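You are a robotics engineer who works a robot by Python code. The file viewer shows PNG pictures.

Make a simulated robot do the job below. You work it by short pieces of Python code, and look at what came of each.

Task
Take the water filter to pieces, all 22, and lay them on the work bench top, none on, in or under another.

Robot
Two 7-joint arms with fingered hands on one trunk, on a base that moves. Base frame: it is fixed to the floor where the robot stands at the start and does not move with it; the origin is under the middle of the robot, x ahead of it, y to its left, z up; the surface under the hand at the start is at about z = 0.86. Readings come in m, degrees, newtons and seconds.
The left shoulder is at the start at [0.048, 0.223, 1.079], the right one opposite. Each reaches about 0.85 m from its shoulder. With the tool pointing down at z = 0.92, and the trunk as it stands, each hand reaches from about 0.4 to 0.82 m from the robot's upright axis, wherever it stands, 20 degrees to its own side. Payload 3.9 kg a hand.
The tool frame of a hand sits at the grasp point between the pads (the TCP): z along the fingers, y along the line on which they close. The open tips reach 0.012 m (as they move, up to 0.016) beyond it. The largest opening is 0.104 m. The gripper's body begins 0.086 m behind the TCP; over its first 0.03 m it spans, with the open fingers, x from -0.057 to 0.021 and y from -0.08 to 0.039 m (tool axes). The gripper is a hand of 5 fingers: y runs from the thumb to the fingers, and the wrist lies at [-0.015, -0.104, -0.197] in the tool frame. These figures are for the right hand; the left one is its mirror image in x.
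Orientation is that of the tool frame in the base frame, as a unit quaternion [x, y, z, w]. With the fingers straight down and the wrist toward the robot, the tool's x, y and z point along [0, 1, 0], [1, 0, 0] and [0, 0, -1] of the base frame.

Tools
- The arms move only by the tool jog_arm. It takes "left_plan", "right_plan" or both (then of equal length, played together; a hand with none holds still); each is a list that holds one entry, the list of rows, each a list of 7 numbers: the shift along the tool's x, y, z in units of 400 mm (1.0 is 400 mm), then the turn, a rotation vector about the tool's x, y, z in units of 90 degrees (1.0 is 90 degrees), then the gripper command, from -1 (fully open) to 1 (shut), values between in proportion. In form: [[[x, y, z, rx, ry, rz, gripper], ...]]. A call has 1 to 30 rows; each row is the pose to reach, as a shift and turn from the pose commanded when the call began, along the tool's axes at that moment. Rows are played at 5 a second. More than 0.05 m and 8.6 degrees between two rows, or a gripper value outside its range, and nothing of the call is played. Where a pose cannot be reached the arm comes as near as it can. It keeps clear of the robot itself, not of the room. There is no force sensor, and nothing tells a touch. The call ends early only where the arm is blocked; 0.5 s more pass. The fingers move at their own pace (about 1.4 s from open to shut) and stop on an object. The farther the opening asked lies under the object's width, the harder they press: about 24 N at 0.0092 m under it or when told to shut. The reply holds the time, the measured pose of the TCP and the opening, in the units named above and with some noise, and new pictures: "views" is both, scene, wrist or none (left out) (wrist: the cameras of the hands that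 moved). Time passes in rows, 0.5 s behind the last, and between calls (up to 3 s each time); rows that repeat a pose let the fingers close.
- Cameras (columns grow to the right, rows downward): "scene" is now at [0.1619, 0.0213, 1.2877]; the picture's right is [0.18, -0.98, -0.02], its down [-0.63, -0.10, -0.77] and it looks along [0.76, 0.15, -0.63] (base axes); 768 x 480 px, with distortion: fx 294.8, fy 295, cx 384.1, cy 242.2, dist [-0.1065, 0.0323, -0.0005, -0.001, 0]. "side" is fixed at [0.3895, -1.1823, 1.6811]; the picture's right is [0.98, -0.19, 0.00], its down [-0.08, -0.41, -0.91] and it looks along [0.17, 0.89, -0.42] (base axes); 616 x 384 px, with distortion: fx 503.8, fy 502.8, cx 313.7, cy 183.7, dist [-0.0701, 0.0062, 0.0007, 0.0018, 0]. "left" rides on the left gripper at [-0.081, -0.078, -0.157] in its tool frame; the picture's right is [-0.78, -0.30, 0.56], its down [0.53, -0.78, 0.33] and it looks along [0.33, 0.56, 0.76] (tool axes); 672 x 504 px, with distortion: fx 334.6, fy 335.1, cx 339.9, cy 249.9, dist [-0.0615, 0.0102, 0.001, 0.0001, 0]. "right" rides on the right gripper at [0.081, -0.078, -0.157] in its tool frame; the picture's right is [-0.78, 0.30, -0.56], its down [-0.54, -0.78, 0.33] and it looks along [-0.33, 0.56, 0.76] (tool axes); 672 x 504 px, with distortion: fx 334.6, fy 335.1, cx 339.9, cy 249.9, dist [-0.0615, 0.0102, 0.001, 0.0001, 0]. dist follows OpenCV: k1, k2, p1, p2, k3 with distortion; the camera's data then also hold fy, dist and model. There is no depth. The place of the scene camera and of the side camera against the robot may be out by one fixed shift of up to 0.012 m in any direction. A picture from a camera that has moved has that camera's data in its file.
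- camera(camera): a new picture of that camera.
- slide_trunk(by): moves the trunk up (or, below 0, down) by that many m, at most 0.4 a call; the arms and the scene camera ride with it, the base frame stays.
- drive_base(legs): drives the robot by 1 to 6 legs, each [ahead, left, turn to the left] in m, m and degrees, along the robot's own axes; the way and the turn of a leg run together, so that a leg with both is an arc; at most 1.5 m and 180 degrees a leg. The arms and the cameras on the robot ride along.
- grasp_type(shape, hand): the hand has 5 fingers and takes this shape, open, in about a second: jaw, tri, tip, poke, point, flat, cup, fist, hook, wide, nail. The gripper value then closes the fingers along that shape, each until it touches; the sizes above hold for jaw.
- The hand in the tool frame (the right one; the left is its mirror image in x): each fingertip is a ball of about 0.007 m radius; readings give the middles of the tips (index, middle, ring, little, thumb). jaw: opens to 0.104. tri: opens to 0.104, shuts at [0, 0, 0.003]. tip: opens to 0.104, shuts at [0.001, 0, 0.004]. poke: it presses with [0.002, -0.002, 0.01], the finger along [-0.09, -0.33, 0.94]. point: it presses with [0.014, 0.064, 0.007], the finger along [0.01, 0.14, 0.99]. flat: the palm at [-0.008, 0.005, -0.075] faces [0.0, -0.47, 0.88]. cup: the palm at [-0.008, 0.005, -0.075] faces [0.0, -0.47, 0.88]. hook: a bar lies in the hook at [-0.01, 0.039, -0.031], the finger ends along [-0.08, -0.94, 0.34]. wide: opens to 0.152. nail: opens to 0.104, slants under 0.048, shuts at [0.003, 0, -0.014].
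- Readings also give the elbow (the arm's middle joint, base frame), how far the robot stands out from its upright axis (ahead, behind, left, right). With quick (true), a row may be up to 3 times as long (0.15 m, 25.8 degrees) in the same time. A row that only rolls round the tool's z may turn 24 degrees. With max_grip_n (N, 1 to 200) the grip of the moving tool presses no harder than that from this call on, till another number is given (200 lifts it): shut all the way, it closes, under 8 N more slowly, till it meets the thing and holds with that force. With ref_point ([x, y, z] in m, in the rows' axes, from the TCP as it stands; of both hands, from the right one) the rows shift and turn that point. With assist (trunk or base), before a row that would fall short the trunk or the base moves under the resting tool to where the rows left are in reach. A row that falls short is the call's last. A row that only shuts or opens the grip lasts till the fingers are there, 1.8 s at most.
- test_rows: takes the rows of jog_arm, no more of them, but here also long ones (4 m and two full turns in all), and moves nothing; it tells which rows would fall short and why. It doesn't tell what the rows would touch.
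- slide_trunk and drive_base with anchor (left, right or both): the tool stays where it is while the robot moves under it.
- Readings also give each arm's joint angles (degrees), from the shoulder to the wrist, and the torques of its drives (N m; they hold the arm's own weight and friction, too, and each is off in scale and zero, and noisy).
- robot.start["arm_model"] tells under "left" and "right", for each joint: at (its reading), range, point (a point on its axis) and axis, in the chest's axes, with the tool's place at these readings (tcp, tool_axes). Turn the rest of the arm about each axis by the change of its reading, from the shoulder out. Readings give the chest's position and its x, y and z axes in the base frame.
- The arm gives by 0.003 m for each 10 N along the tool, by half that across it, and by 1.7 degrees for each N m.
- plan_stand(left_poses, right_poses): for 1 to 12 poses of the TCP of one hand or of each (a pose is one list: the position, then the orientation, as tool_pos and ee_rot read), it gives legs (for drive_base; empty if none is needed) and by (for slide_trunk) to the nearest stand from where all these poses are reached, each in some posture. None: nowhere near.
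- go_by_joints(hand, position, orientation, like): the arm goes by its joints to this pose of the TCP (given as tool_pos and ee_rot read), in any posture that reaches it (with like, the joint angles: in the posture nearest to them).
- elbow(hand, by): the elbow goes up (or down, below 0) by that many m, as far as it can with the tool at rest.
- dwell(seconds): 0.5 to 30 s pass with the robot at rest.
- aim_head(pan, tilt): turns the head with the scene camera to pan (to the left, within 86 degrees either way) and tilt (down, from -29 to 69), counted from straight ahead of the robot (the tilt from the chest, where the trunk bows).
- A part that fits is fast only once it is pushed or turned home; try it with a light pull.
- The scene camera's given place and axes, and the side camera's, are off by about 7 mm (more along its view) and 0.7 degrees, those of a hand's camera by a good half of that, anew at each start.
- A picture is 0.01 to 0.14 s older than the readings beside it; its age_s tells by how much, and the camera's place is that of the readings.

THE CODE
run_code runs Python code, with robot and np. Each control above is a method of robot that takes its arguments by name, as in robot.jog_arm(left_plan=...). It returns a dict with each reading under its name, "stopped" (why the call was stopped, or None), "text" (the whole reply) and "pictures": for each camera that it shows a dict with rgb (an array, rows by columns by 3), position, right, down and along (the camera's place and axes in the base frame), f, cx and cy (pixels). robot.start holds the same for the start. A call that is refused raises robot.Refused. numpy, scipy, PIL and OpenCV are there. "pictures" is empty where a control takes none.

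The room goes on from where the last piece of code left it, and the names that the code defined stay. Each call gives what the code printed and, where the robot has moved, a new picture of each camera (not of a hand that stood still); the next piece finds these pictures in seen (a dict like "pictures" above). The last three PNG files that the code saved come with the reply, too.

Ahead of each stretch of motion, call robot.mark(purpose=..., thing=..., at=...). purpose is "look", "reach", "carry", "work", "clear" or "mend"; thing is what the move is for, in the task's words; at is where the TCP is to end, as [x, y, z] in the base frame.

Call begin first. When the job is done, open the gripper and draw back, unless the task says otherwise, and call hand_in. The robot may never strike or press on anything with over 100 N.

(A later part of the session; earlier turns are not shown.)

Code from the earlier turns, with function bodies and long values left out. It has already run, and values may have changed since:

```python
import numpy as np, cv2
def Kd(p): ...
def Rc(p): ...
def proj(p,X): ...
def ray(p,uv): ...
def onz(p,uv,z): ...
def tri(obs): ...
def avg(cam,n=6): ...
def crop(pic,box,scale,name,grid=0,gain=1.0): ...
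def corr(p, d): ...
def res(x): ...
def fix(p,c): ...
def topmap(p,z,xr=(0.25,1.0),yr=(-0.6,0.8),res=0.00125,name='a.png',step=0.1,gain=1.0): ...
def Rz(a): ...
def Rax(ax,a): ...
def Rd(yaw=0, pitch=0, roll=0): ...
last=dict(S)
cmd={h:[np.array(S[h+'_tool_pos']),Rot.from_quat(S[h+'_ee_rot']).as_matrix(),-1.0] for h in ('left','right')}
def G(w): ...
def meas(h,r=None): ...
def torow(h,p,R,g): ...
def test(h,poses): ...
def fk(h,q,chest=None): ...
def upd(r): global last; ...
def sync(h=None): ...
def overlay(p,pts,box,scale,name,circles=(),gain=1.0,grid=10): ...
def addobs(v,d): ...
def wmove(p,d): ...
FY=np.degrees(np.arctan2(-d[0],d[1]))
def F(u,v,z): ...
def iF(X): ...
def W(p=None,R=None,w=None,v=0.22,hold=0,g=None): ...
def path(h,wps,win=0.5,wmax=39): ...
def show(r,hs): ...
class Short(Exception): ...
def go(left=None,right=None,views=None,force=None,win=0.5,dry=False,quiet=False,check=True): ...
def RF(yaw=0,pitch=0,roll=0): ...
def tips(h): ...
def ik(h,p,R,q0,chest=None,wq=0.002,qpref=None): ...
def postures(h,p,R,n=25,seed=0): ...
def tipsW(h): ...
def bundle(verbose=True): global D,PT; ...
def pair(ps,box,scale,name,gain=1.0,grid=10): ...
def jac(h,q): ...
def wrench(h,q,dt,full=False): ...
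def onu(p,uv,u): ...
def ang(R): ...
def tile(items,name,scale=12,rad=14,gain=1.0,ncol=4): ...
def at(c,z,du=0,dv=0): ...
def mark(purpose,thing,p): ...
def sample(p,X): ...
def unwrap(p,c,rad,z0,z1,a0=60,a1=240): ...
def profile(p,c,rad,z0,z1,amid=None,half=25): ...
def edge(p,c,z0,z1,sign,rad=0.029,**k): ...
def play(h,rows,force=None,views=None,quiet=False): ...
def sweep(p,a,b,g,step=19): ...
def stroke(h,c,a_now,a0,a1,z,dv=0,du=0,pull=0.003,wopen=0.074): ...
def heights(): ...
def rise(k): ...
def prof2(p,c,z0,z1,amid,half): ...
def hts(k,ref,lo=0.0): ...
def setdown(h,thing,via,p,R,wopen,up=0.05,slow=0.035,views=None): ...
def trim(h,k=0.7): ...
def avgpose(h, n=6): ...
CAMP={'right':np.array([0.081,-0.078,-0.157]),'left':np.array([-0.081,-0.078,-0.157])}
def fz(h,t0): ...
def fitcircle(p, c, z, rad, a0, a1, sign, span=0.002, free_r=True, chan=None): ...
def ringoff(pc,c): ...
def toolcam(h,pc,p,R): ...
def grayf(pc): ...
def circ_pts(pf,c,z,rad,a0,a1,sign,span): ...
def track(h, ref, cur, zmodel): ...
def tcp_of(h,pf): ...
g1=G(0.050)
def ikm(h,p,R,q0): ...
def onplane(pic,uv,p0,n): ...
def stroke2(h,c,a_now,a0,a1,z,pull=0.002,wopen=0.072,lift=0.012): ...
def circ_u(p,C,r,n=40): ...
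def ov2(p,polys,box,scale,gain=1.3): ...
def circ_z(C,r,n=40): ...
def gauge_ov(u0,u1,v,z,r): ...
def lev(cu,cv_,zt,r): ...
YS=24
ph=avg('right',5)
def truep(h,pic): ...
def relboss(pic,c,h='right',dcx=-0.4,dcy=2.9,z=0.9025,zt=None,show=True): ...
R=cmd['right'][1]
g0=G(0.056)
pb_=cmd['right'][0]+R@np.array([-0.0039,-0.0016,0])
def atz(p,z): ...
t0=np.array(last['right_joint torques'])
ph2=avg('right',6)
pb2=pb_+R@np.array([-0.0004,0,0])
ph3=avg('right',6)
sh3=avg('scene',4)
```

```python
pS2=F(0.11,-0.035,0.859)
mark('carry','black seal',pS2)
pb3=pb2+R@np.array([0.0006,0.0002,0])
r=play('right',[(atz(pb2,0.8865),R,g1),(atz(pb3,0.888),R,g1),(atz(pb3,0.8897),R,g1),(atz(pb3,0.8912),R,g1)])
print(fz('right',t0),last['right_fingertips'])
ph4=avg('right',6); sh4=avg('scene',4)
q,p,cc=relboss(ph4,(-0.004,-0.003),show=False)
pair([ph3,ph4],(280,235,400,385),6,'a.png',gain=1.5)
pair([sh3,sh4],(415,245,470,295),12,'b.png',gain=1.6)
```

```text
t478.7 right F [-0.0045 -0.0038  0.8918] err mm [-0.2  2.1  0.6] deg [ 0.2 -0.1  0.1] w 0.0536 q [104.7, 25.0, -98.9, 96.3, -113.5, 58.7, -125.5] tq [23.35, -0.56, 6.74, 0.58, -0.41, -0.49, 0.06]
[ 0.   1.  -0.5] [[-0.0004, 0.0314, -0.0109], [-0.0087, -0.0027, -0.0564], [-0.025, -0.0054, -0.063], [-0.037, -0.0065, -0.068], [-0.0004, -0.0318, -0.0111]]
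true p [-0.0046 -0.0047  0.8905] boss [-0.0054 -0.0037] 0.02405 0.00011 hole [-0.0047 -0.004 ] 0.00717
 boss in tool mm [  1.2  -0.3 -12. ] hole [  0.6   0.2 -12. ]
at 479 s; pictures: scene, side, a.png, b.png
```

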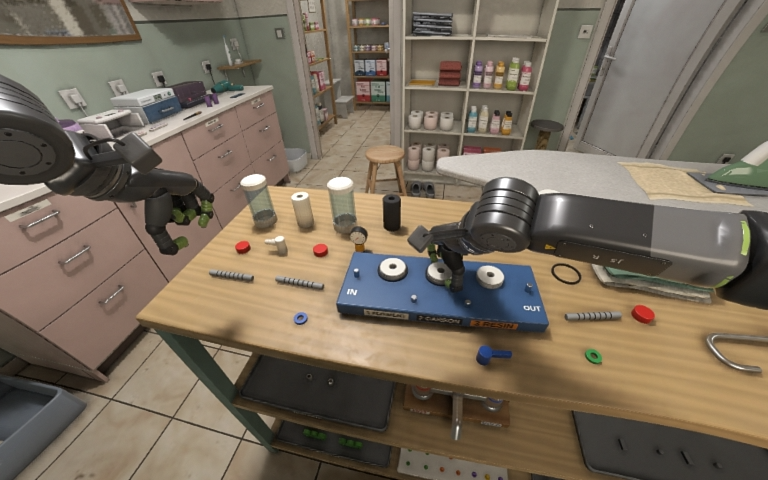

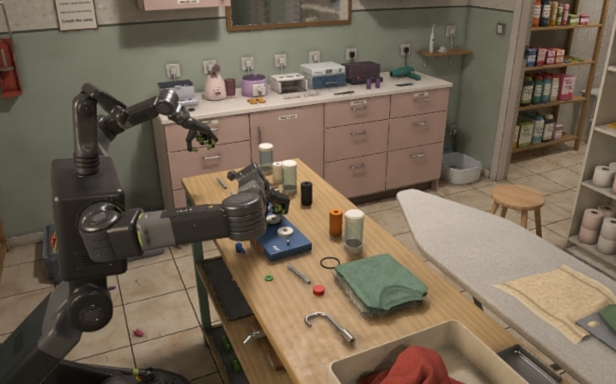

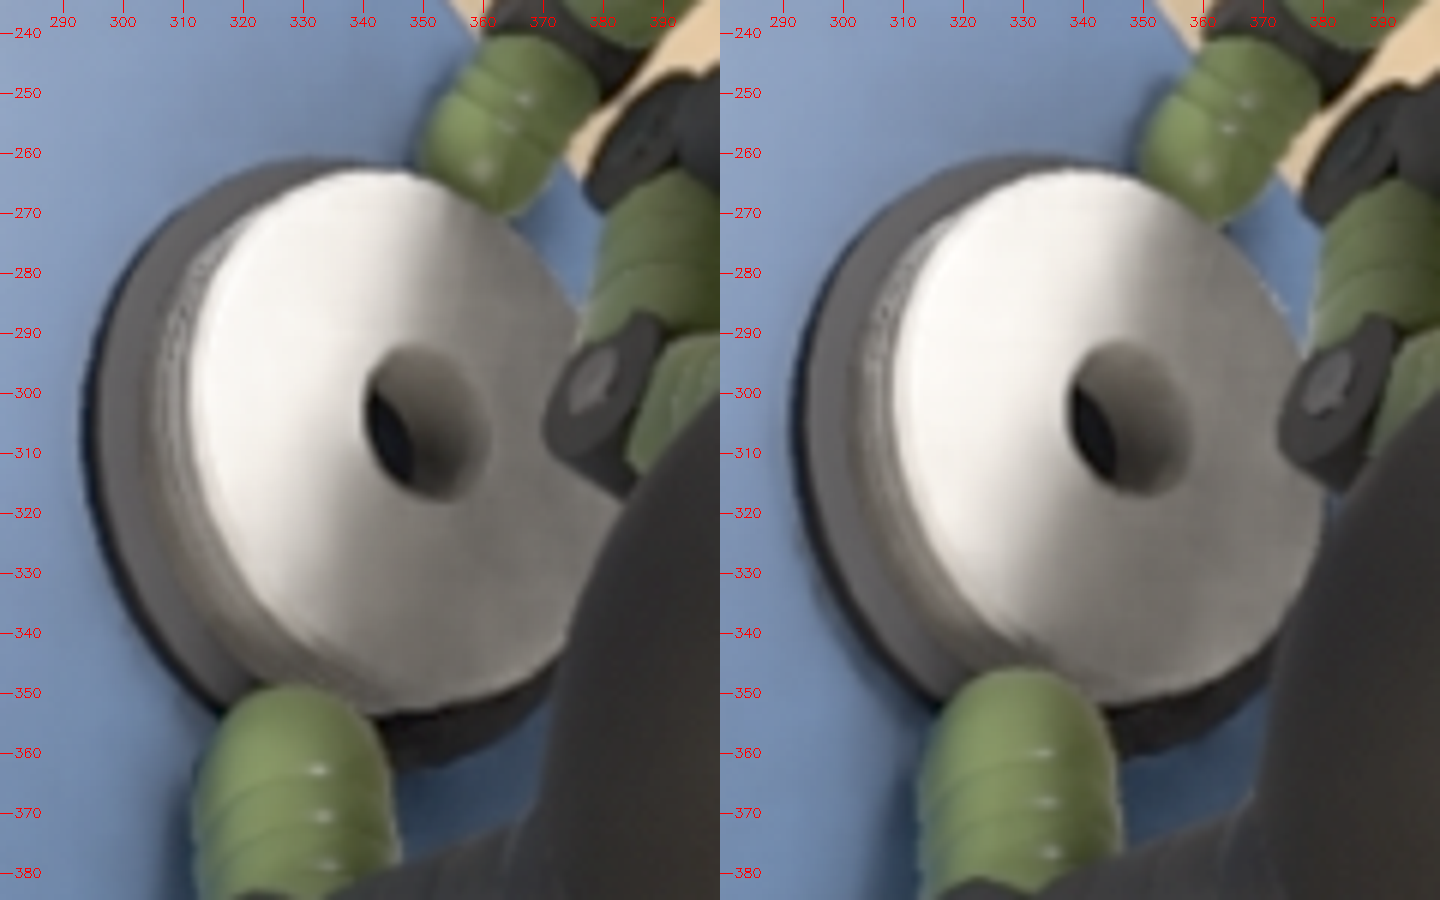

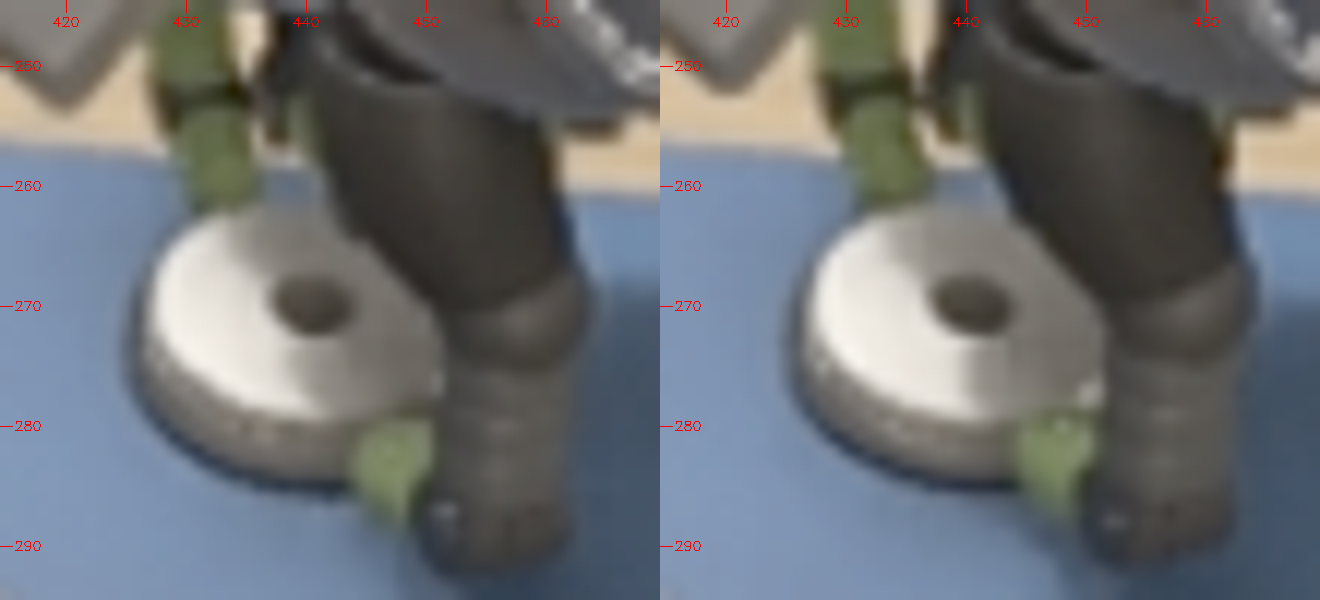

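```python
pb4=pb3+R@np.array([0.0011,0.0003,0])
r=play('right',[(atz(pb4,0.8915),R,g1),(atz(pb4,0.893),R,g1),(atz(pb4,0.8947),R,g1)])
print(fz('right',t0),last['right_fingertips'])
ph5=avg('right',8); sh5=avg('scene',4)
q,p,cc=relboss(ph5,(-0.004,-0.003),show=False)
pair([ph4,ph5],(280,235,400,385),6,'a.png',gain=1.5)
pair([sh4,sh5],(415,245,470,295),12,'b.png',gain=1.6)
```

```text
t479.8 right F [-0.0041 -0.0026  0.896 ] err mm [0.3 2.2 1.3] deg [ 0.2 -0.1  0.1] w 0.0534 q [105.0, 24.8, -98.6, 96.0, -112.9, 58.9, -125.9] tq [23.7, 0.17, 6.62, 0.12, -0.52, -0.6, 0.04]
[ 0.8 -0.  -0.2] [[-0.0004, 0.0314, -0.0109], [-0.0083, -0.0021, -0.0579], [-0.0251, -0.0043, -0.0652], [-0.037, -0.006, -0.0698], [-0.0004, -0.0318, -0.0111]]
true p [-0.005  -0.0031  0.8956] boss [-0.0058 -0.0035] 0.02422 7e-05 hole [-0.0051 -0.0036] 0.00719
 boss in tool mm [ 0.  -0.9 -6.9] hole [-0.4 -0.3 -6.9]
at 480 s; pictures: scene, right, side, a.png, b.png
```

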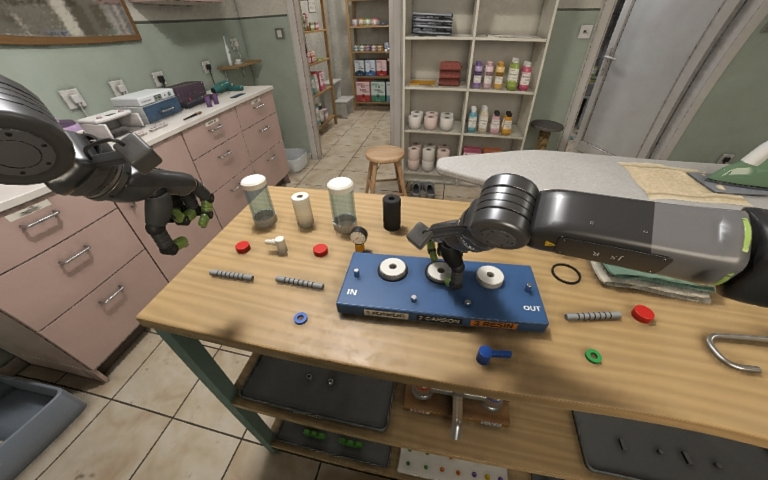

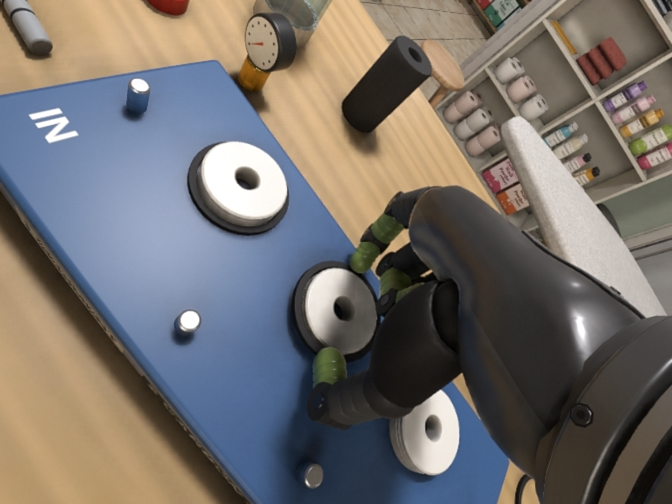

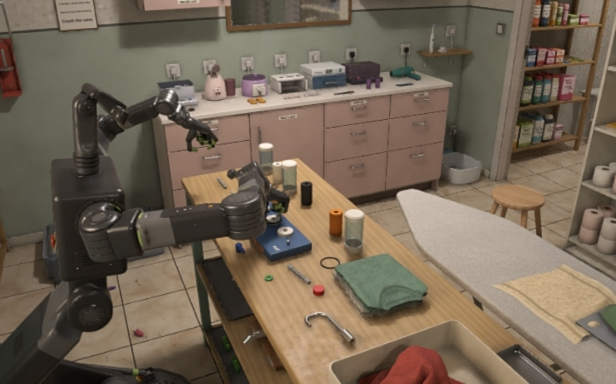

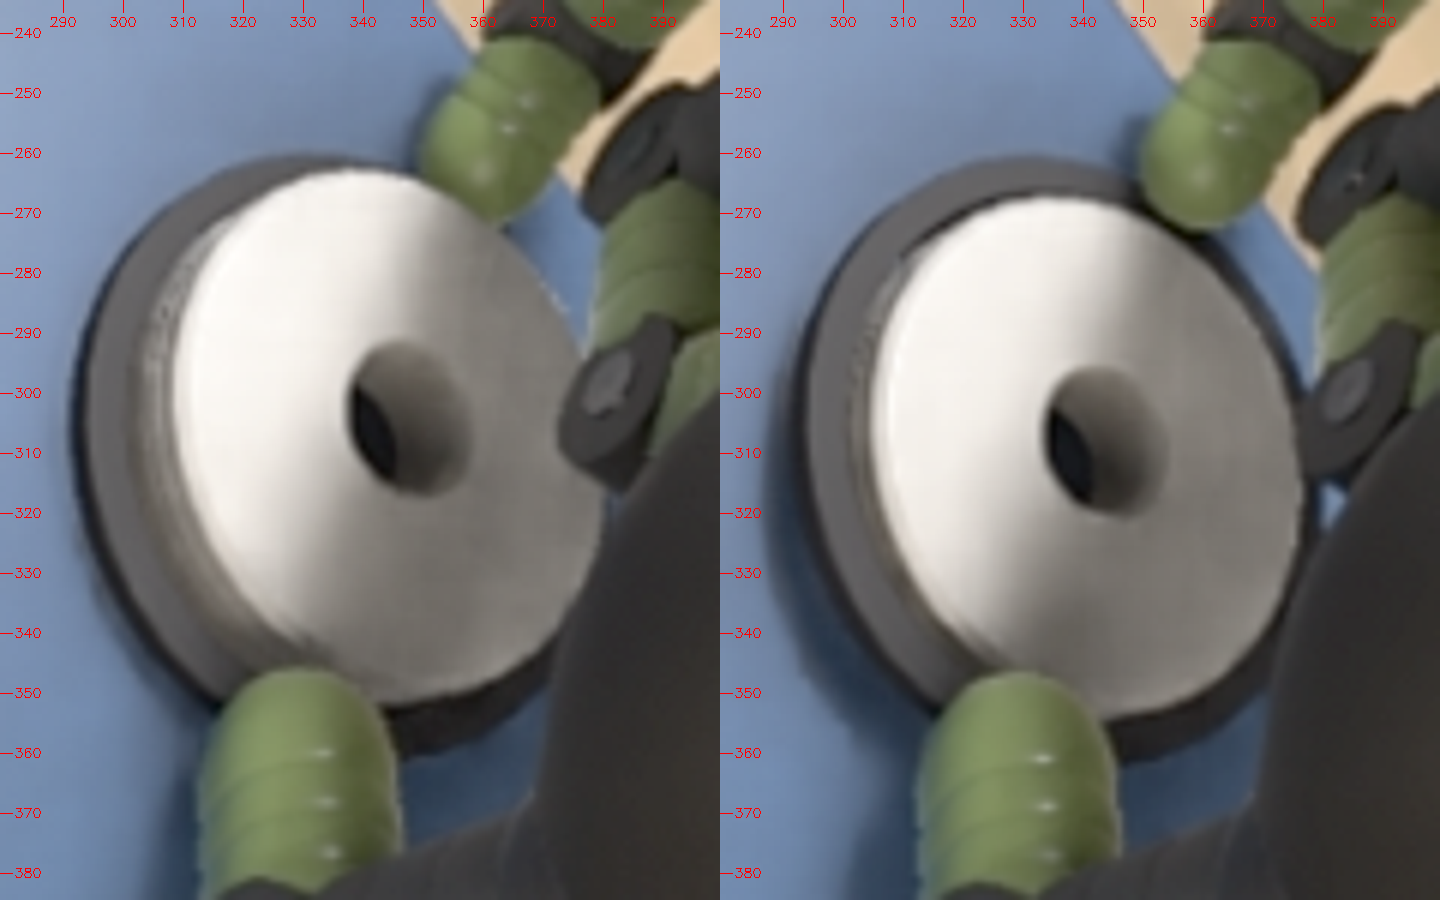

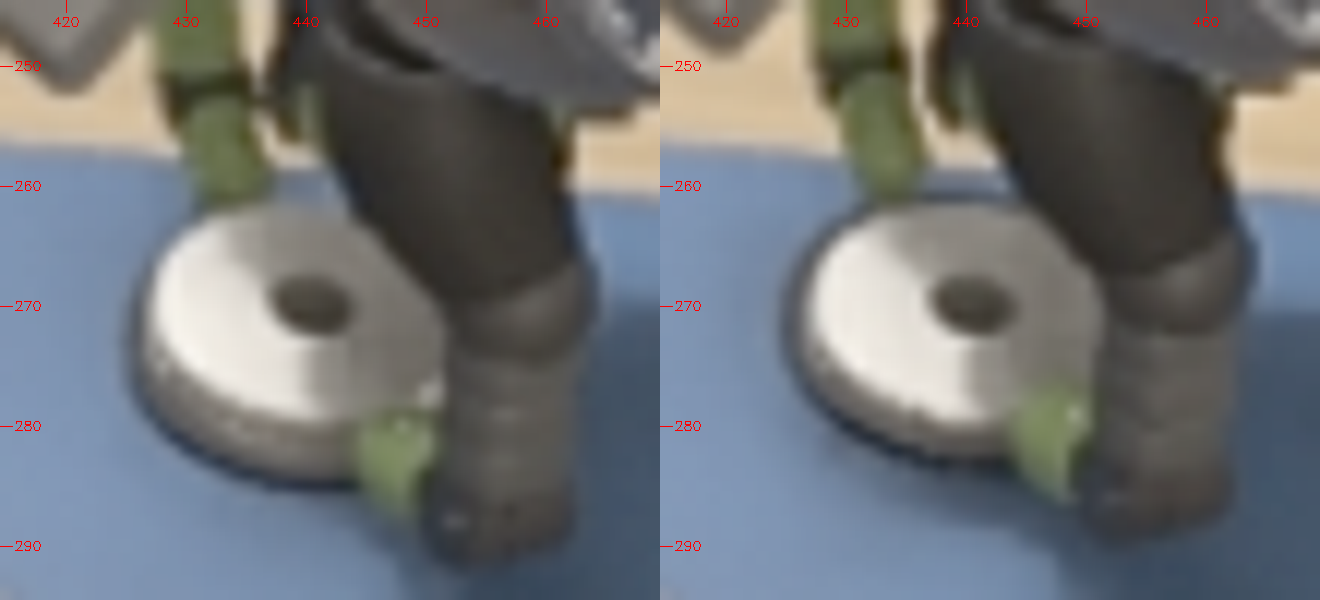

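```python
r=play('right',[(atz(pb4,z),R,g1) for z in (0.897,0.900,0.903,0.907,0.912,0.918)])
ph6=avg('right',3)
pair([ph5,ph6],(280,235,400,385),6,'a.png',gain=1.5)
```

```text
t481.4 right F [-0.004  -0.0028  0.921 ] err mm [0.5 2.1 3. ] deg [ 0.2  0.1 -0. ] w 0.0534 q [106.5, 24.6, -97.7, 95.3, -110.3, 60.2, -127.3] tq [23.7, 0.16, 7.01, 0.02, -0.54, -0.54, 0.12]
at 481 s; pictures: scene, right, side, a.png
```

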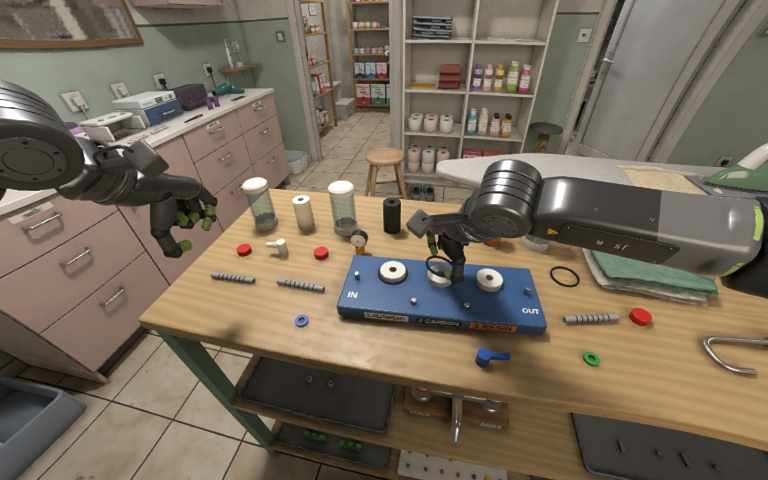

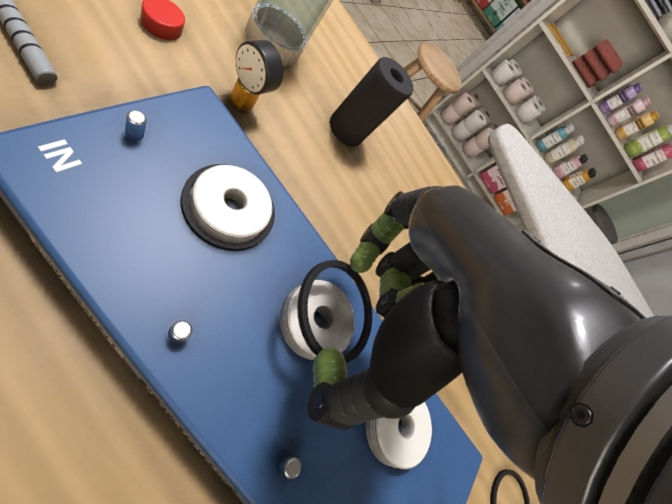

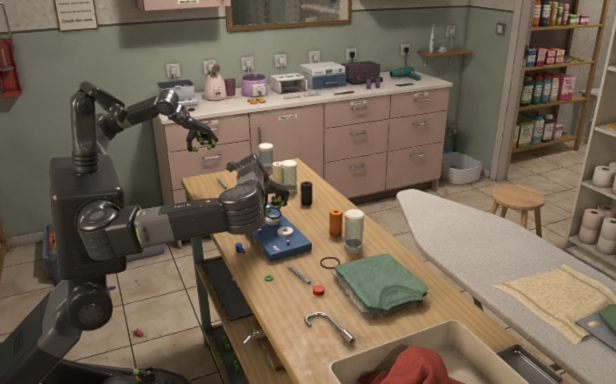

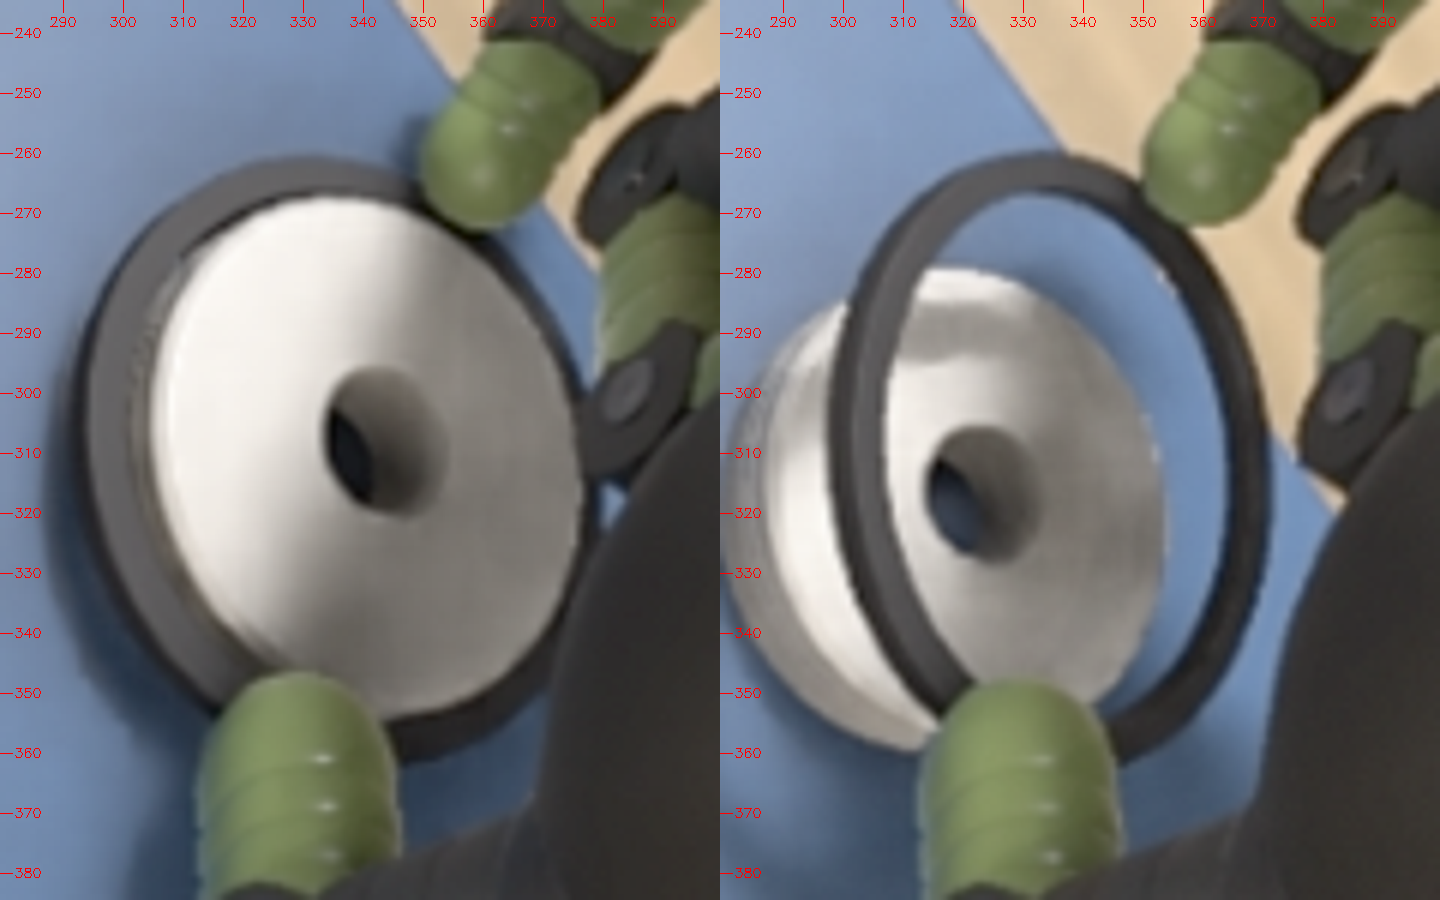

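```python
pS2=F(0.128,-0.03,0.857)
Rs2=RF(14,0,-4)
r=go(right=[W(F(0.04,-0.012,0.932),RF(20,0,-2),v=0.13),W(F(0.12,-0.028,0.925),Rs2,v=0.13),W(pS2+[0,0,0.028],Rs2,v=0.11),W(pS2+[0,0,0.0005],v=0.035)])
ph7=avg('right',3); sh7=avg('scene',3)
pair([ph6,ph7],(280,235,400,385),6,'a.png',gain=1.3)
```

```text
t484.4 right F [ 0.1274 -0.0282  0.8604] err mm [-0.6  1.8  2.9] deg [ 0.4 -0.  -0.1] w 0.0531 q [98.4, 10.5, -99.8, 58.0, -109.8, 53.8, -140.1] tq [23.3, -0.63, 4.25, -0.16, -0.34, -0.64, 0.07]
at 484 s; pictures: scene, right, side, a.png
```

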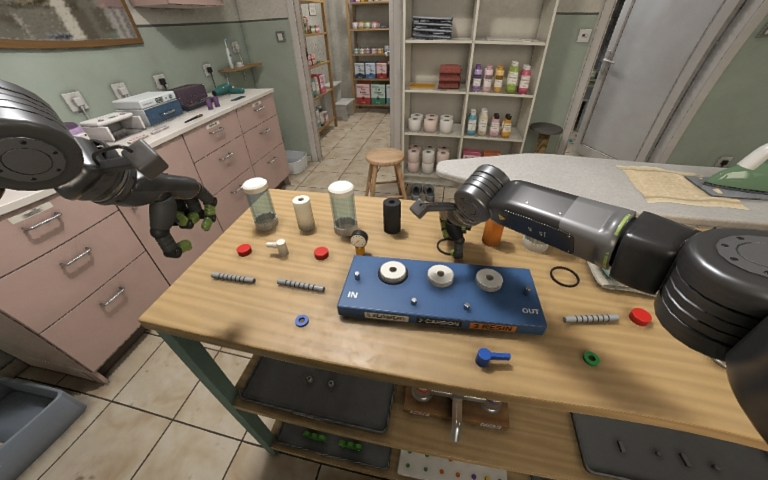

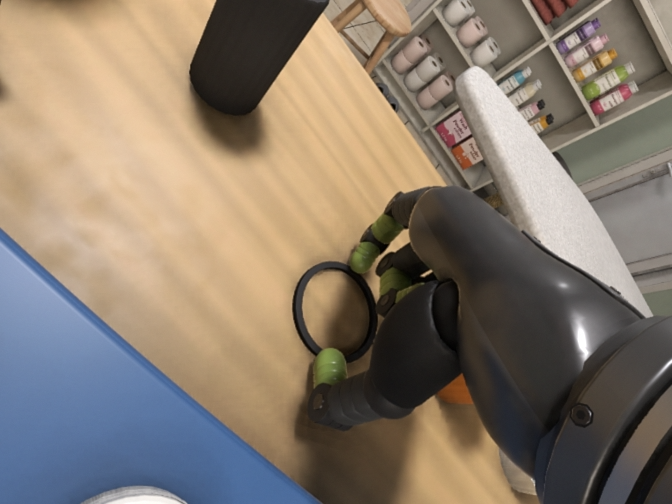

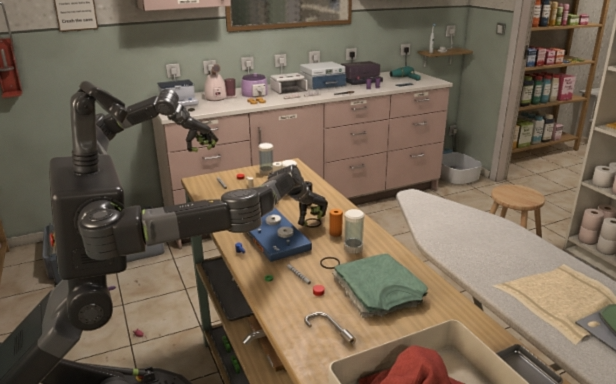

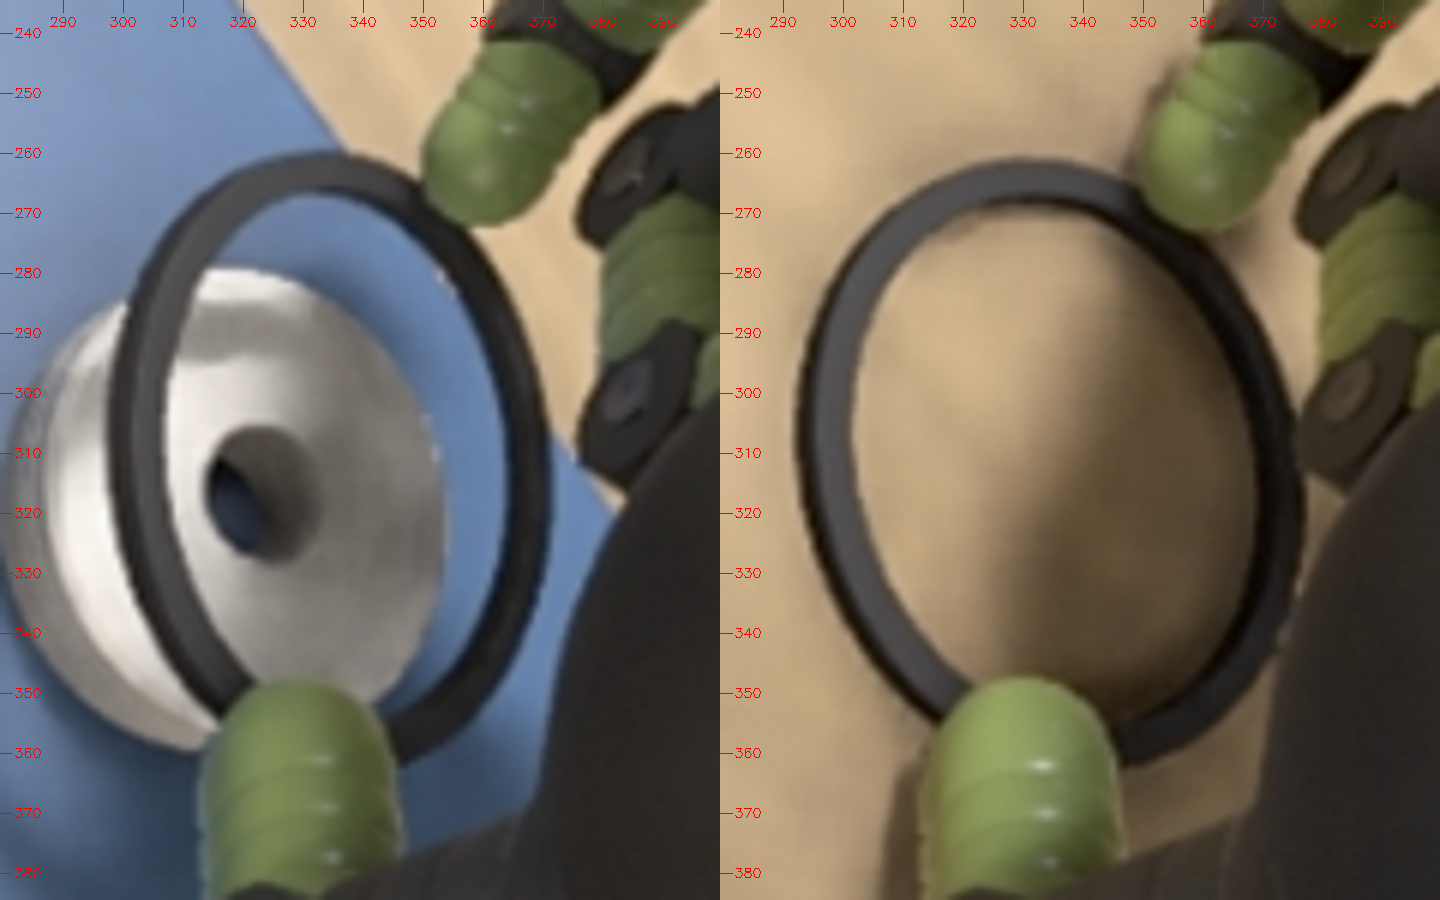

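```python
mark('clear','black seal',pS2+[0,0,0.07])
g0=G(0.0565)
r=play('right',[(pS2+[0,0,0.001],Rs2,g0),(pS2+[0,0,0.0025],Rs2,g0),(pS2+[0,0,0.005],Rs2,g0)],quiet=True)
pb1=pb2+(F(0.001,0.090,0)-F(0,0,0))
R=RF(YS)
mark('reach','black seal',atz(pb1,0.888))
r=go(right=[W(pS2+[0,0,0.065],v=0.14),W(atz(pb1,0.93),R),W(atz(pb1,0.8945),v=0.06)])
print(last['right_fingertips'])
pj=avg('right',8)
q,p,cc=relboss(pj,(-0.004,0.0866))
```

```text
t488.2 right F [-0.0033  0.0851  0.895 ] err mm [-0.1  1.7  0.5] deg [ 0.1  0.2 -0.2] w 0.056 q [103.7, 10.2, -98.2, 85.4, -113.5, 60.8, -121.5] tq [23.12, 0.38, 6.2, 0.18, -0.73, -0.65, 0.14]
[[-0.0004, 0.0343, -0.0081], [-0.0086, -0.0039, -0.0468], [-0.0248, -0.0064, -0.0551], [-0.0352, -0.0084, -0.0627], [0.0006, -0.0357, -0.0095]]
true p [-0.0019  0.0867  0.8963] boss [-0.0024  0.0872] 0.02447 9e-05 hole [-0.0017  0.0873] 0.00713
 boss in tool mm [ 0.7 -0.3 -6.2] hole [ 0.4  0.4 -6.2]
at 488 s; pictures: scene, right, side, a.png
```

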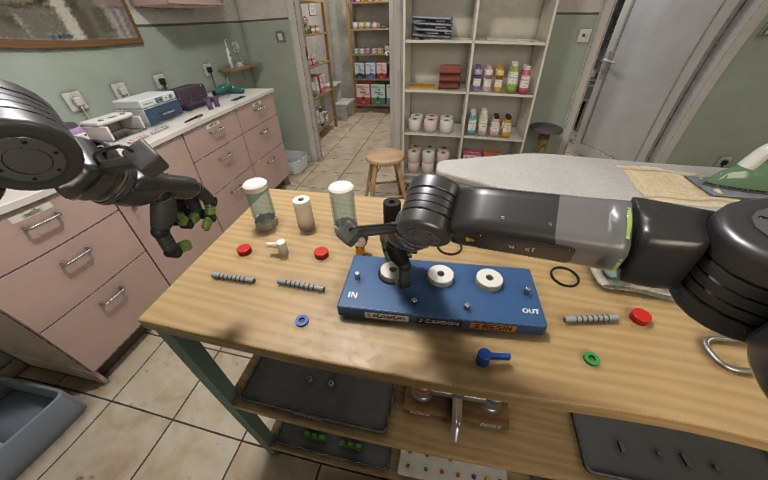

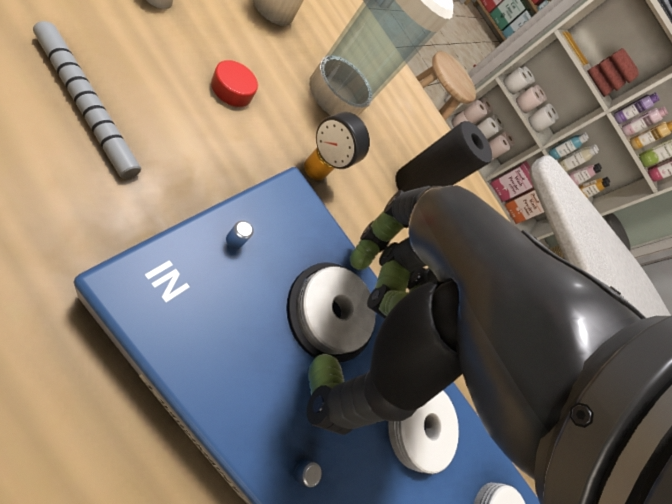

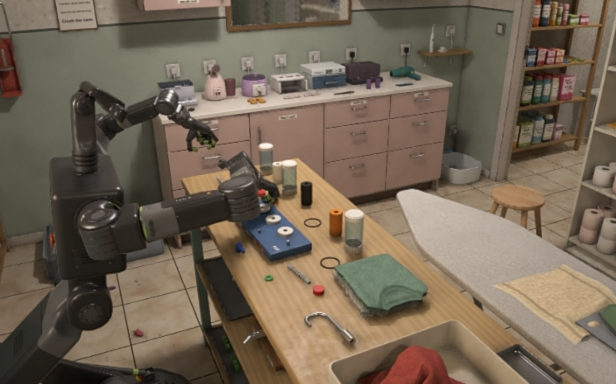

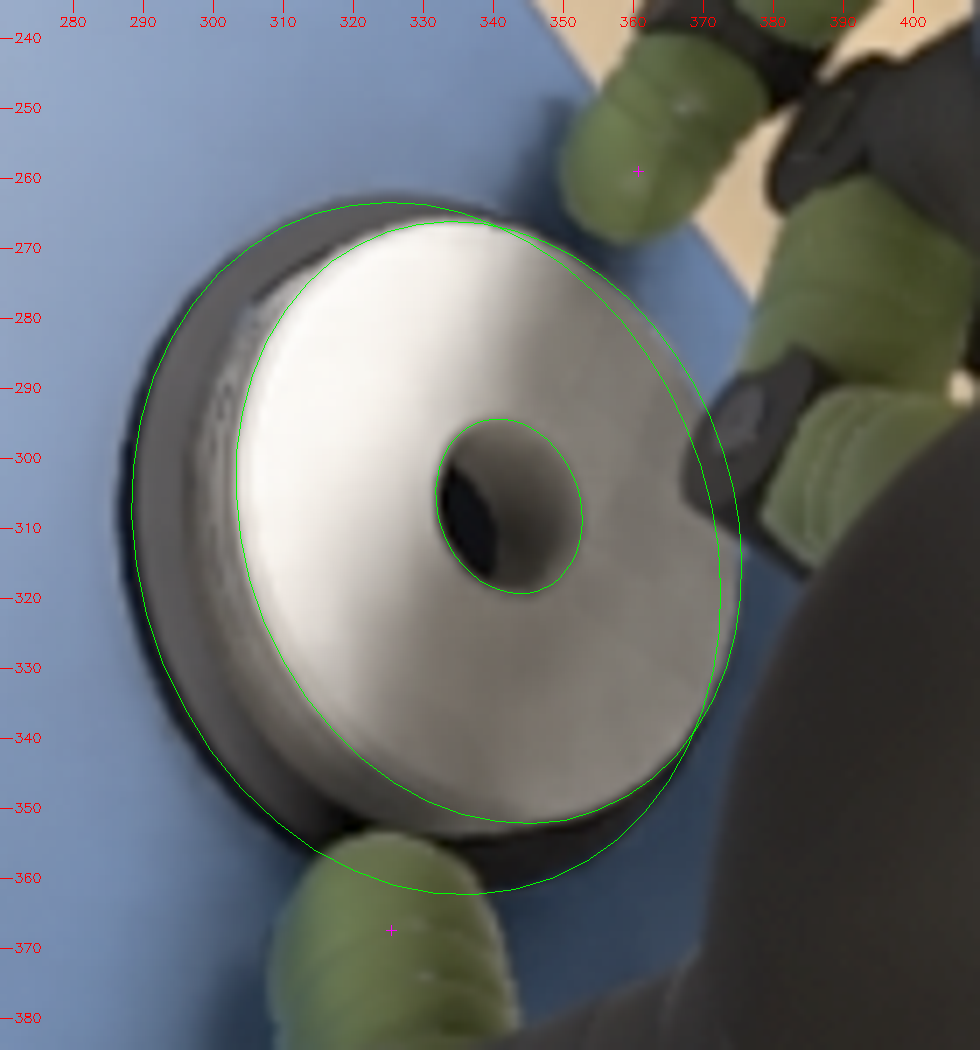

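```python
pc1=pb1+R@np.array([0,0.0006,0])
t0=np.array(last['right_joint torques'])
r=play('right',[(atz(pc1,z),R,g0) for z in (0.892,0.889,0.8868,0.8852)],quiet=True)
print(fz('right',t0))
r=play('right',[(atz(pc1,0.8852),R,g1)]*4,force=14)
print(fz('right',t0),last['right_fingertips'])
pj2=avg('right',8)
q,p,cc=relboss(pj2,(-0.002,0.087),show=False)
pair([ph3,pj2],(280,235,400,385),6,'a.png',gain=1.5)
```

```text
[ 1.   2.6 -6.5]
t490.7 right F [-0.0035  0.0859  0.8891] err mm [-0.9  2.3  3.9] deg [ 0.3  0.1 -0.1] w 0.0535 q [103.0, 10.1, -98.6, 85.2, -114.4, 60.1, -121.2] tq [20.81, 0.11, 4.42, 0.1, -0.41, -0.27, 0.08]
[ 0.8  0.5 -4.9] [[0.0001, 0.0317, -0.0096], [-0.0092, -0.0027, -0.058], [-0.025, -0.0048, -0.064], [-0.0358, -0.0062, -0.0699], [0.0009, -0.033, -0.0107]]
true p [-0.0017  0.0852  0.8897] boss [-0.0037  0.0858] 0.02416 0.00017 hole [-0.003   0.0854] 0.00715
 boss in tool mm [  1.3  -1.5 -12.8] hole [  0.7  -1.  -12.8]
at 491 s; pictures: scene, right, side, a.png
```

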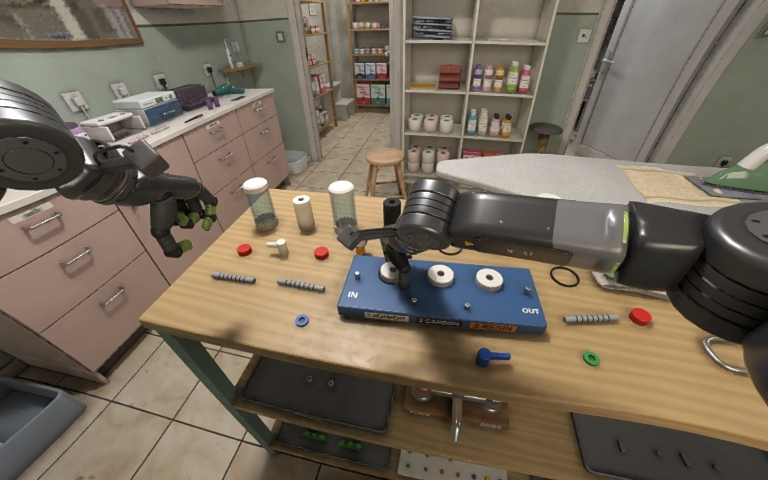

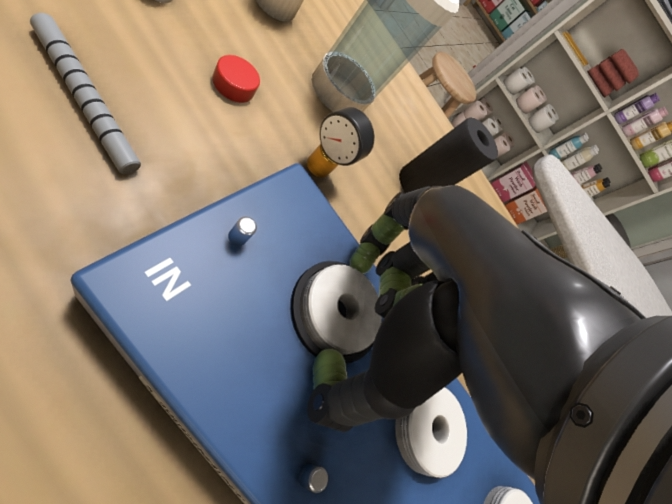

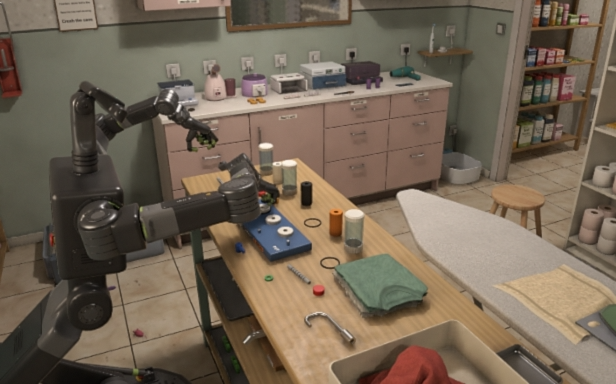

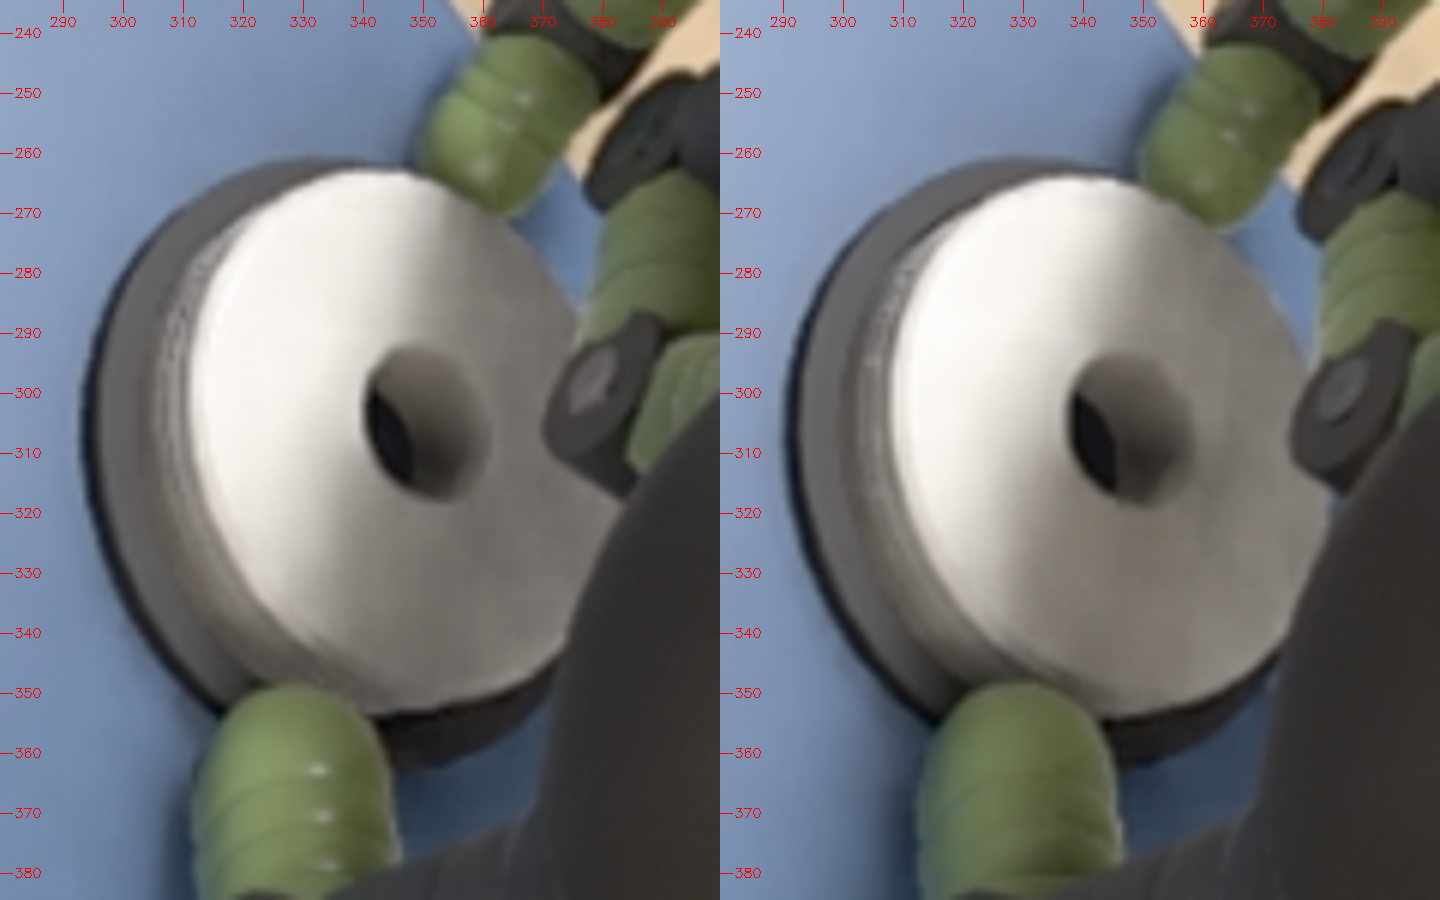

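```python
pS1=F(0.122,0.047,0.857)
mark('carry','black seal',pS1)
pc2=pc1+R@np.array([0.0011,0.0,0])
r=play('right',[(atz(pc1,0.8865),R,g1),(atz((pc1+pc2)/2,0.888),R,g1),(atz(pc2,0.8897),R,g1),(atz(pc2,0.8915),R,g1),(atz(pc2,0.8935),R,g1)])
pj3=avg('right',8)
q,p,cc=relboss(pj3,(-0.002,0.087),show=False)
pair([pj2,pj3],(280,235,400,385),6,'a.png',gain=1.5)
```

```text
t492.2 right F [-0.0041  0.0868  0.894 ] err mm [-1.   2.1  0.5] deg [ 0.2  0.2 -0.1] w 0.0541 q [103.5, 9.9, -98.3, 85.5, -114.0, 60.7, -121.0] tq [24.46, -1.23, 7.0, 0.23, -0.17, -1.12, 0.07]
true p [-0.0019  0.0877  0.8949] boss [-0.0019  0.0868] 0.02428 0.0002 hole [-0.0011  0.0864] 0.00716
 boss in tool mm [-0.8 -0.3 -7.6] hole [-1.5  0.2 -7.6]
at 492 s; pictures: scene, right, side, a.png
```

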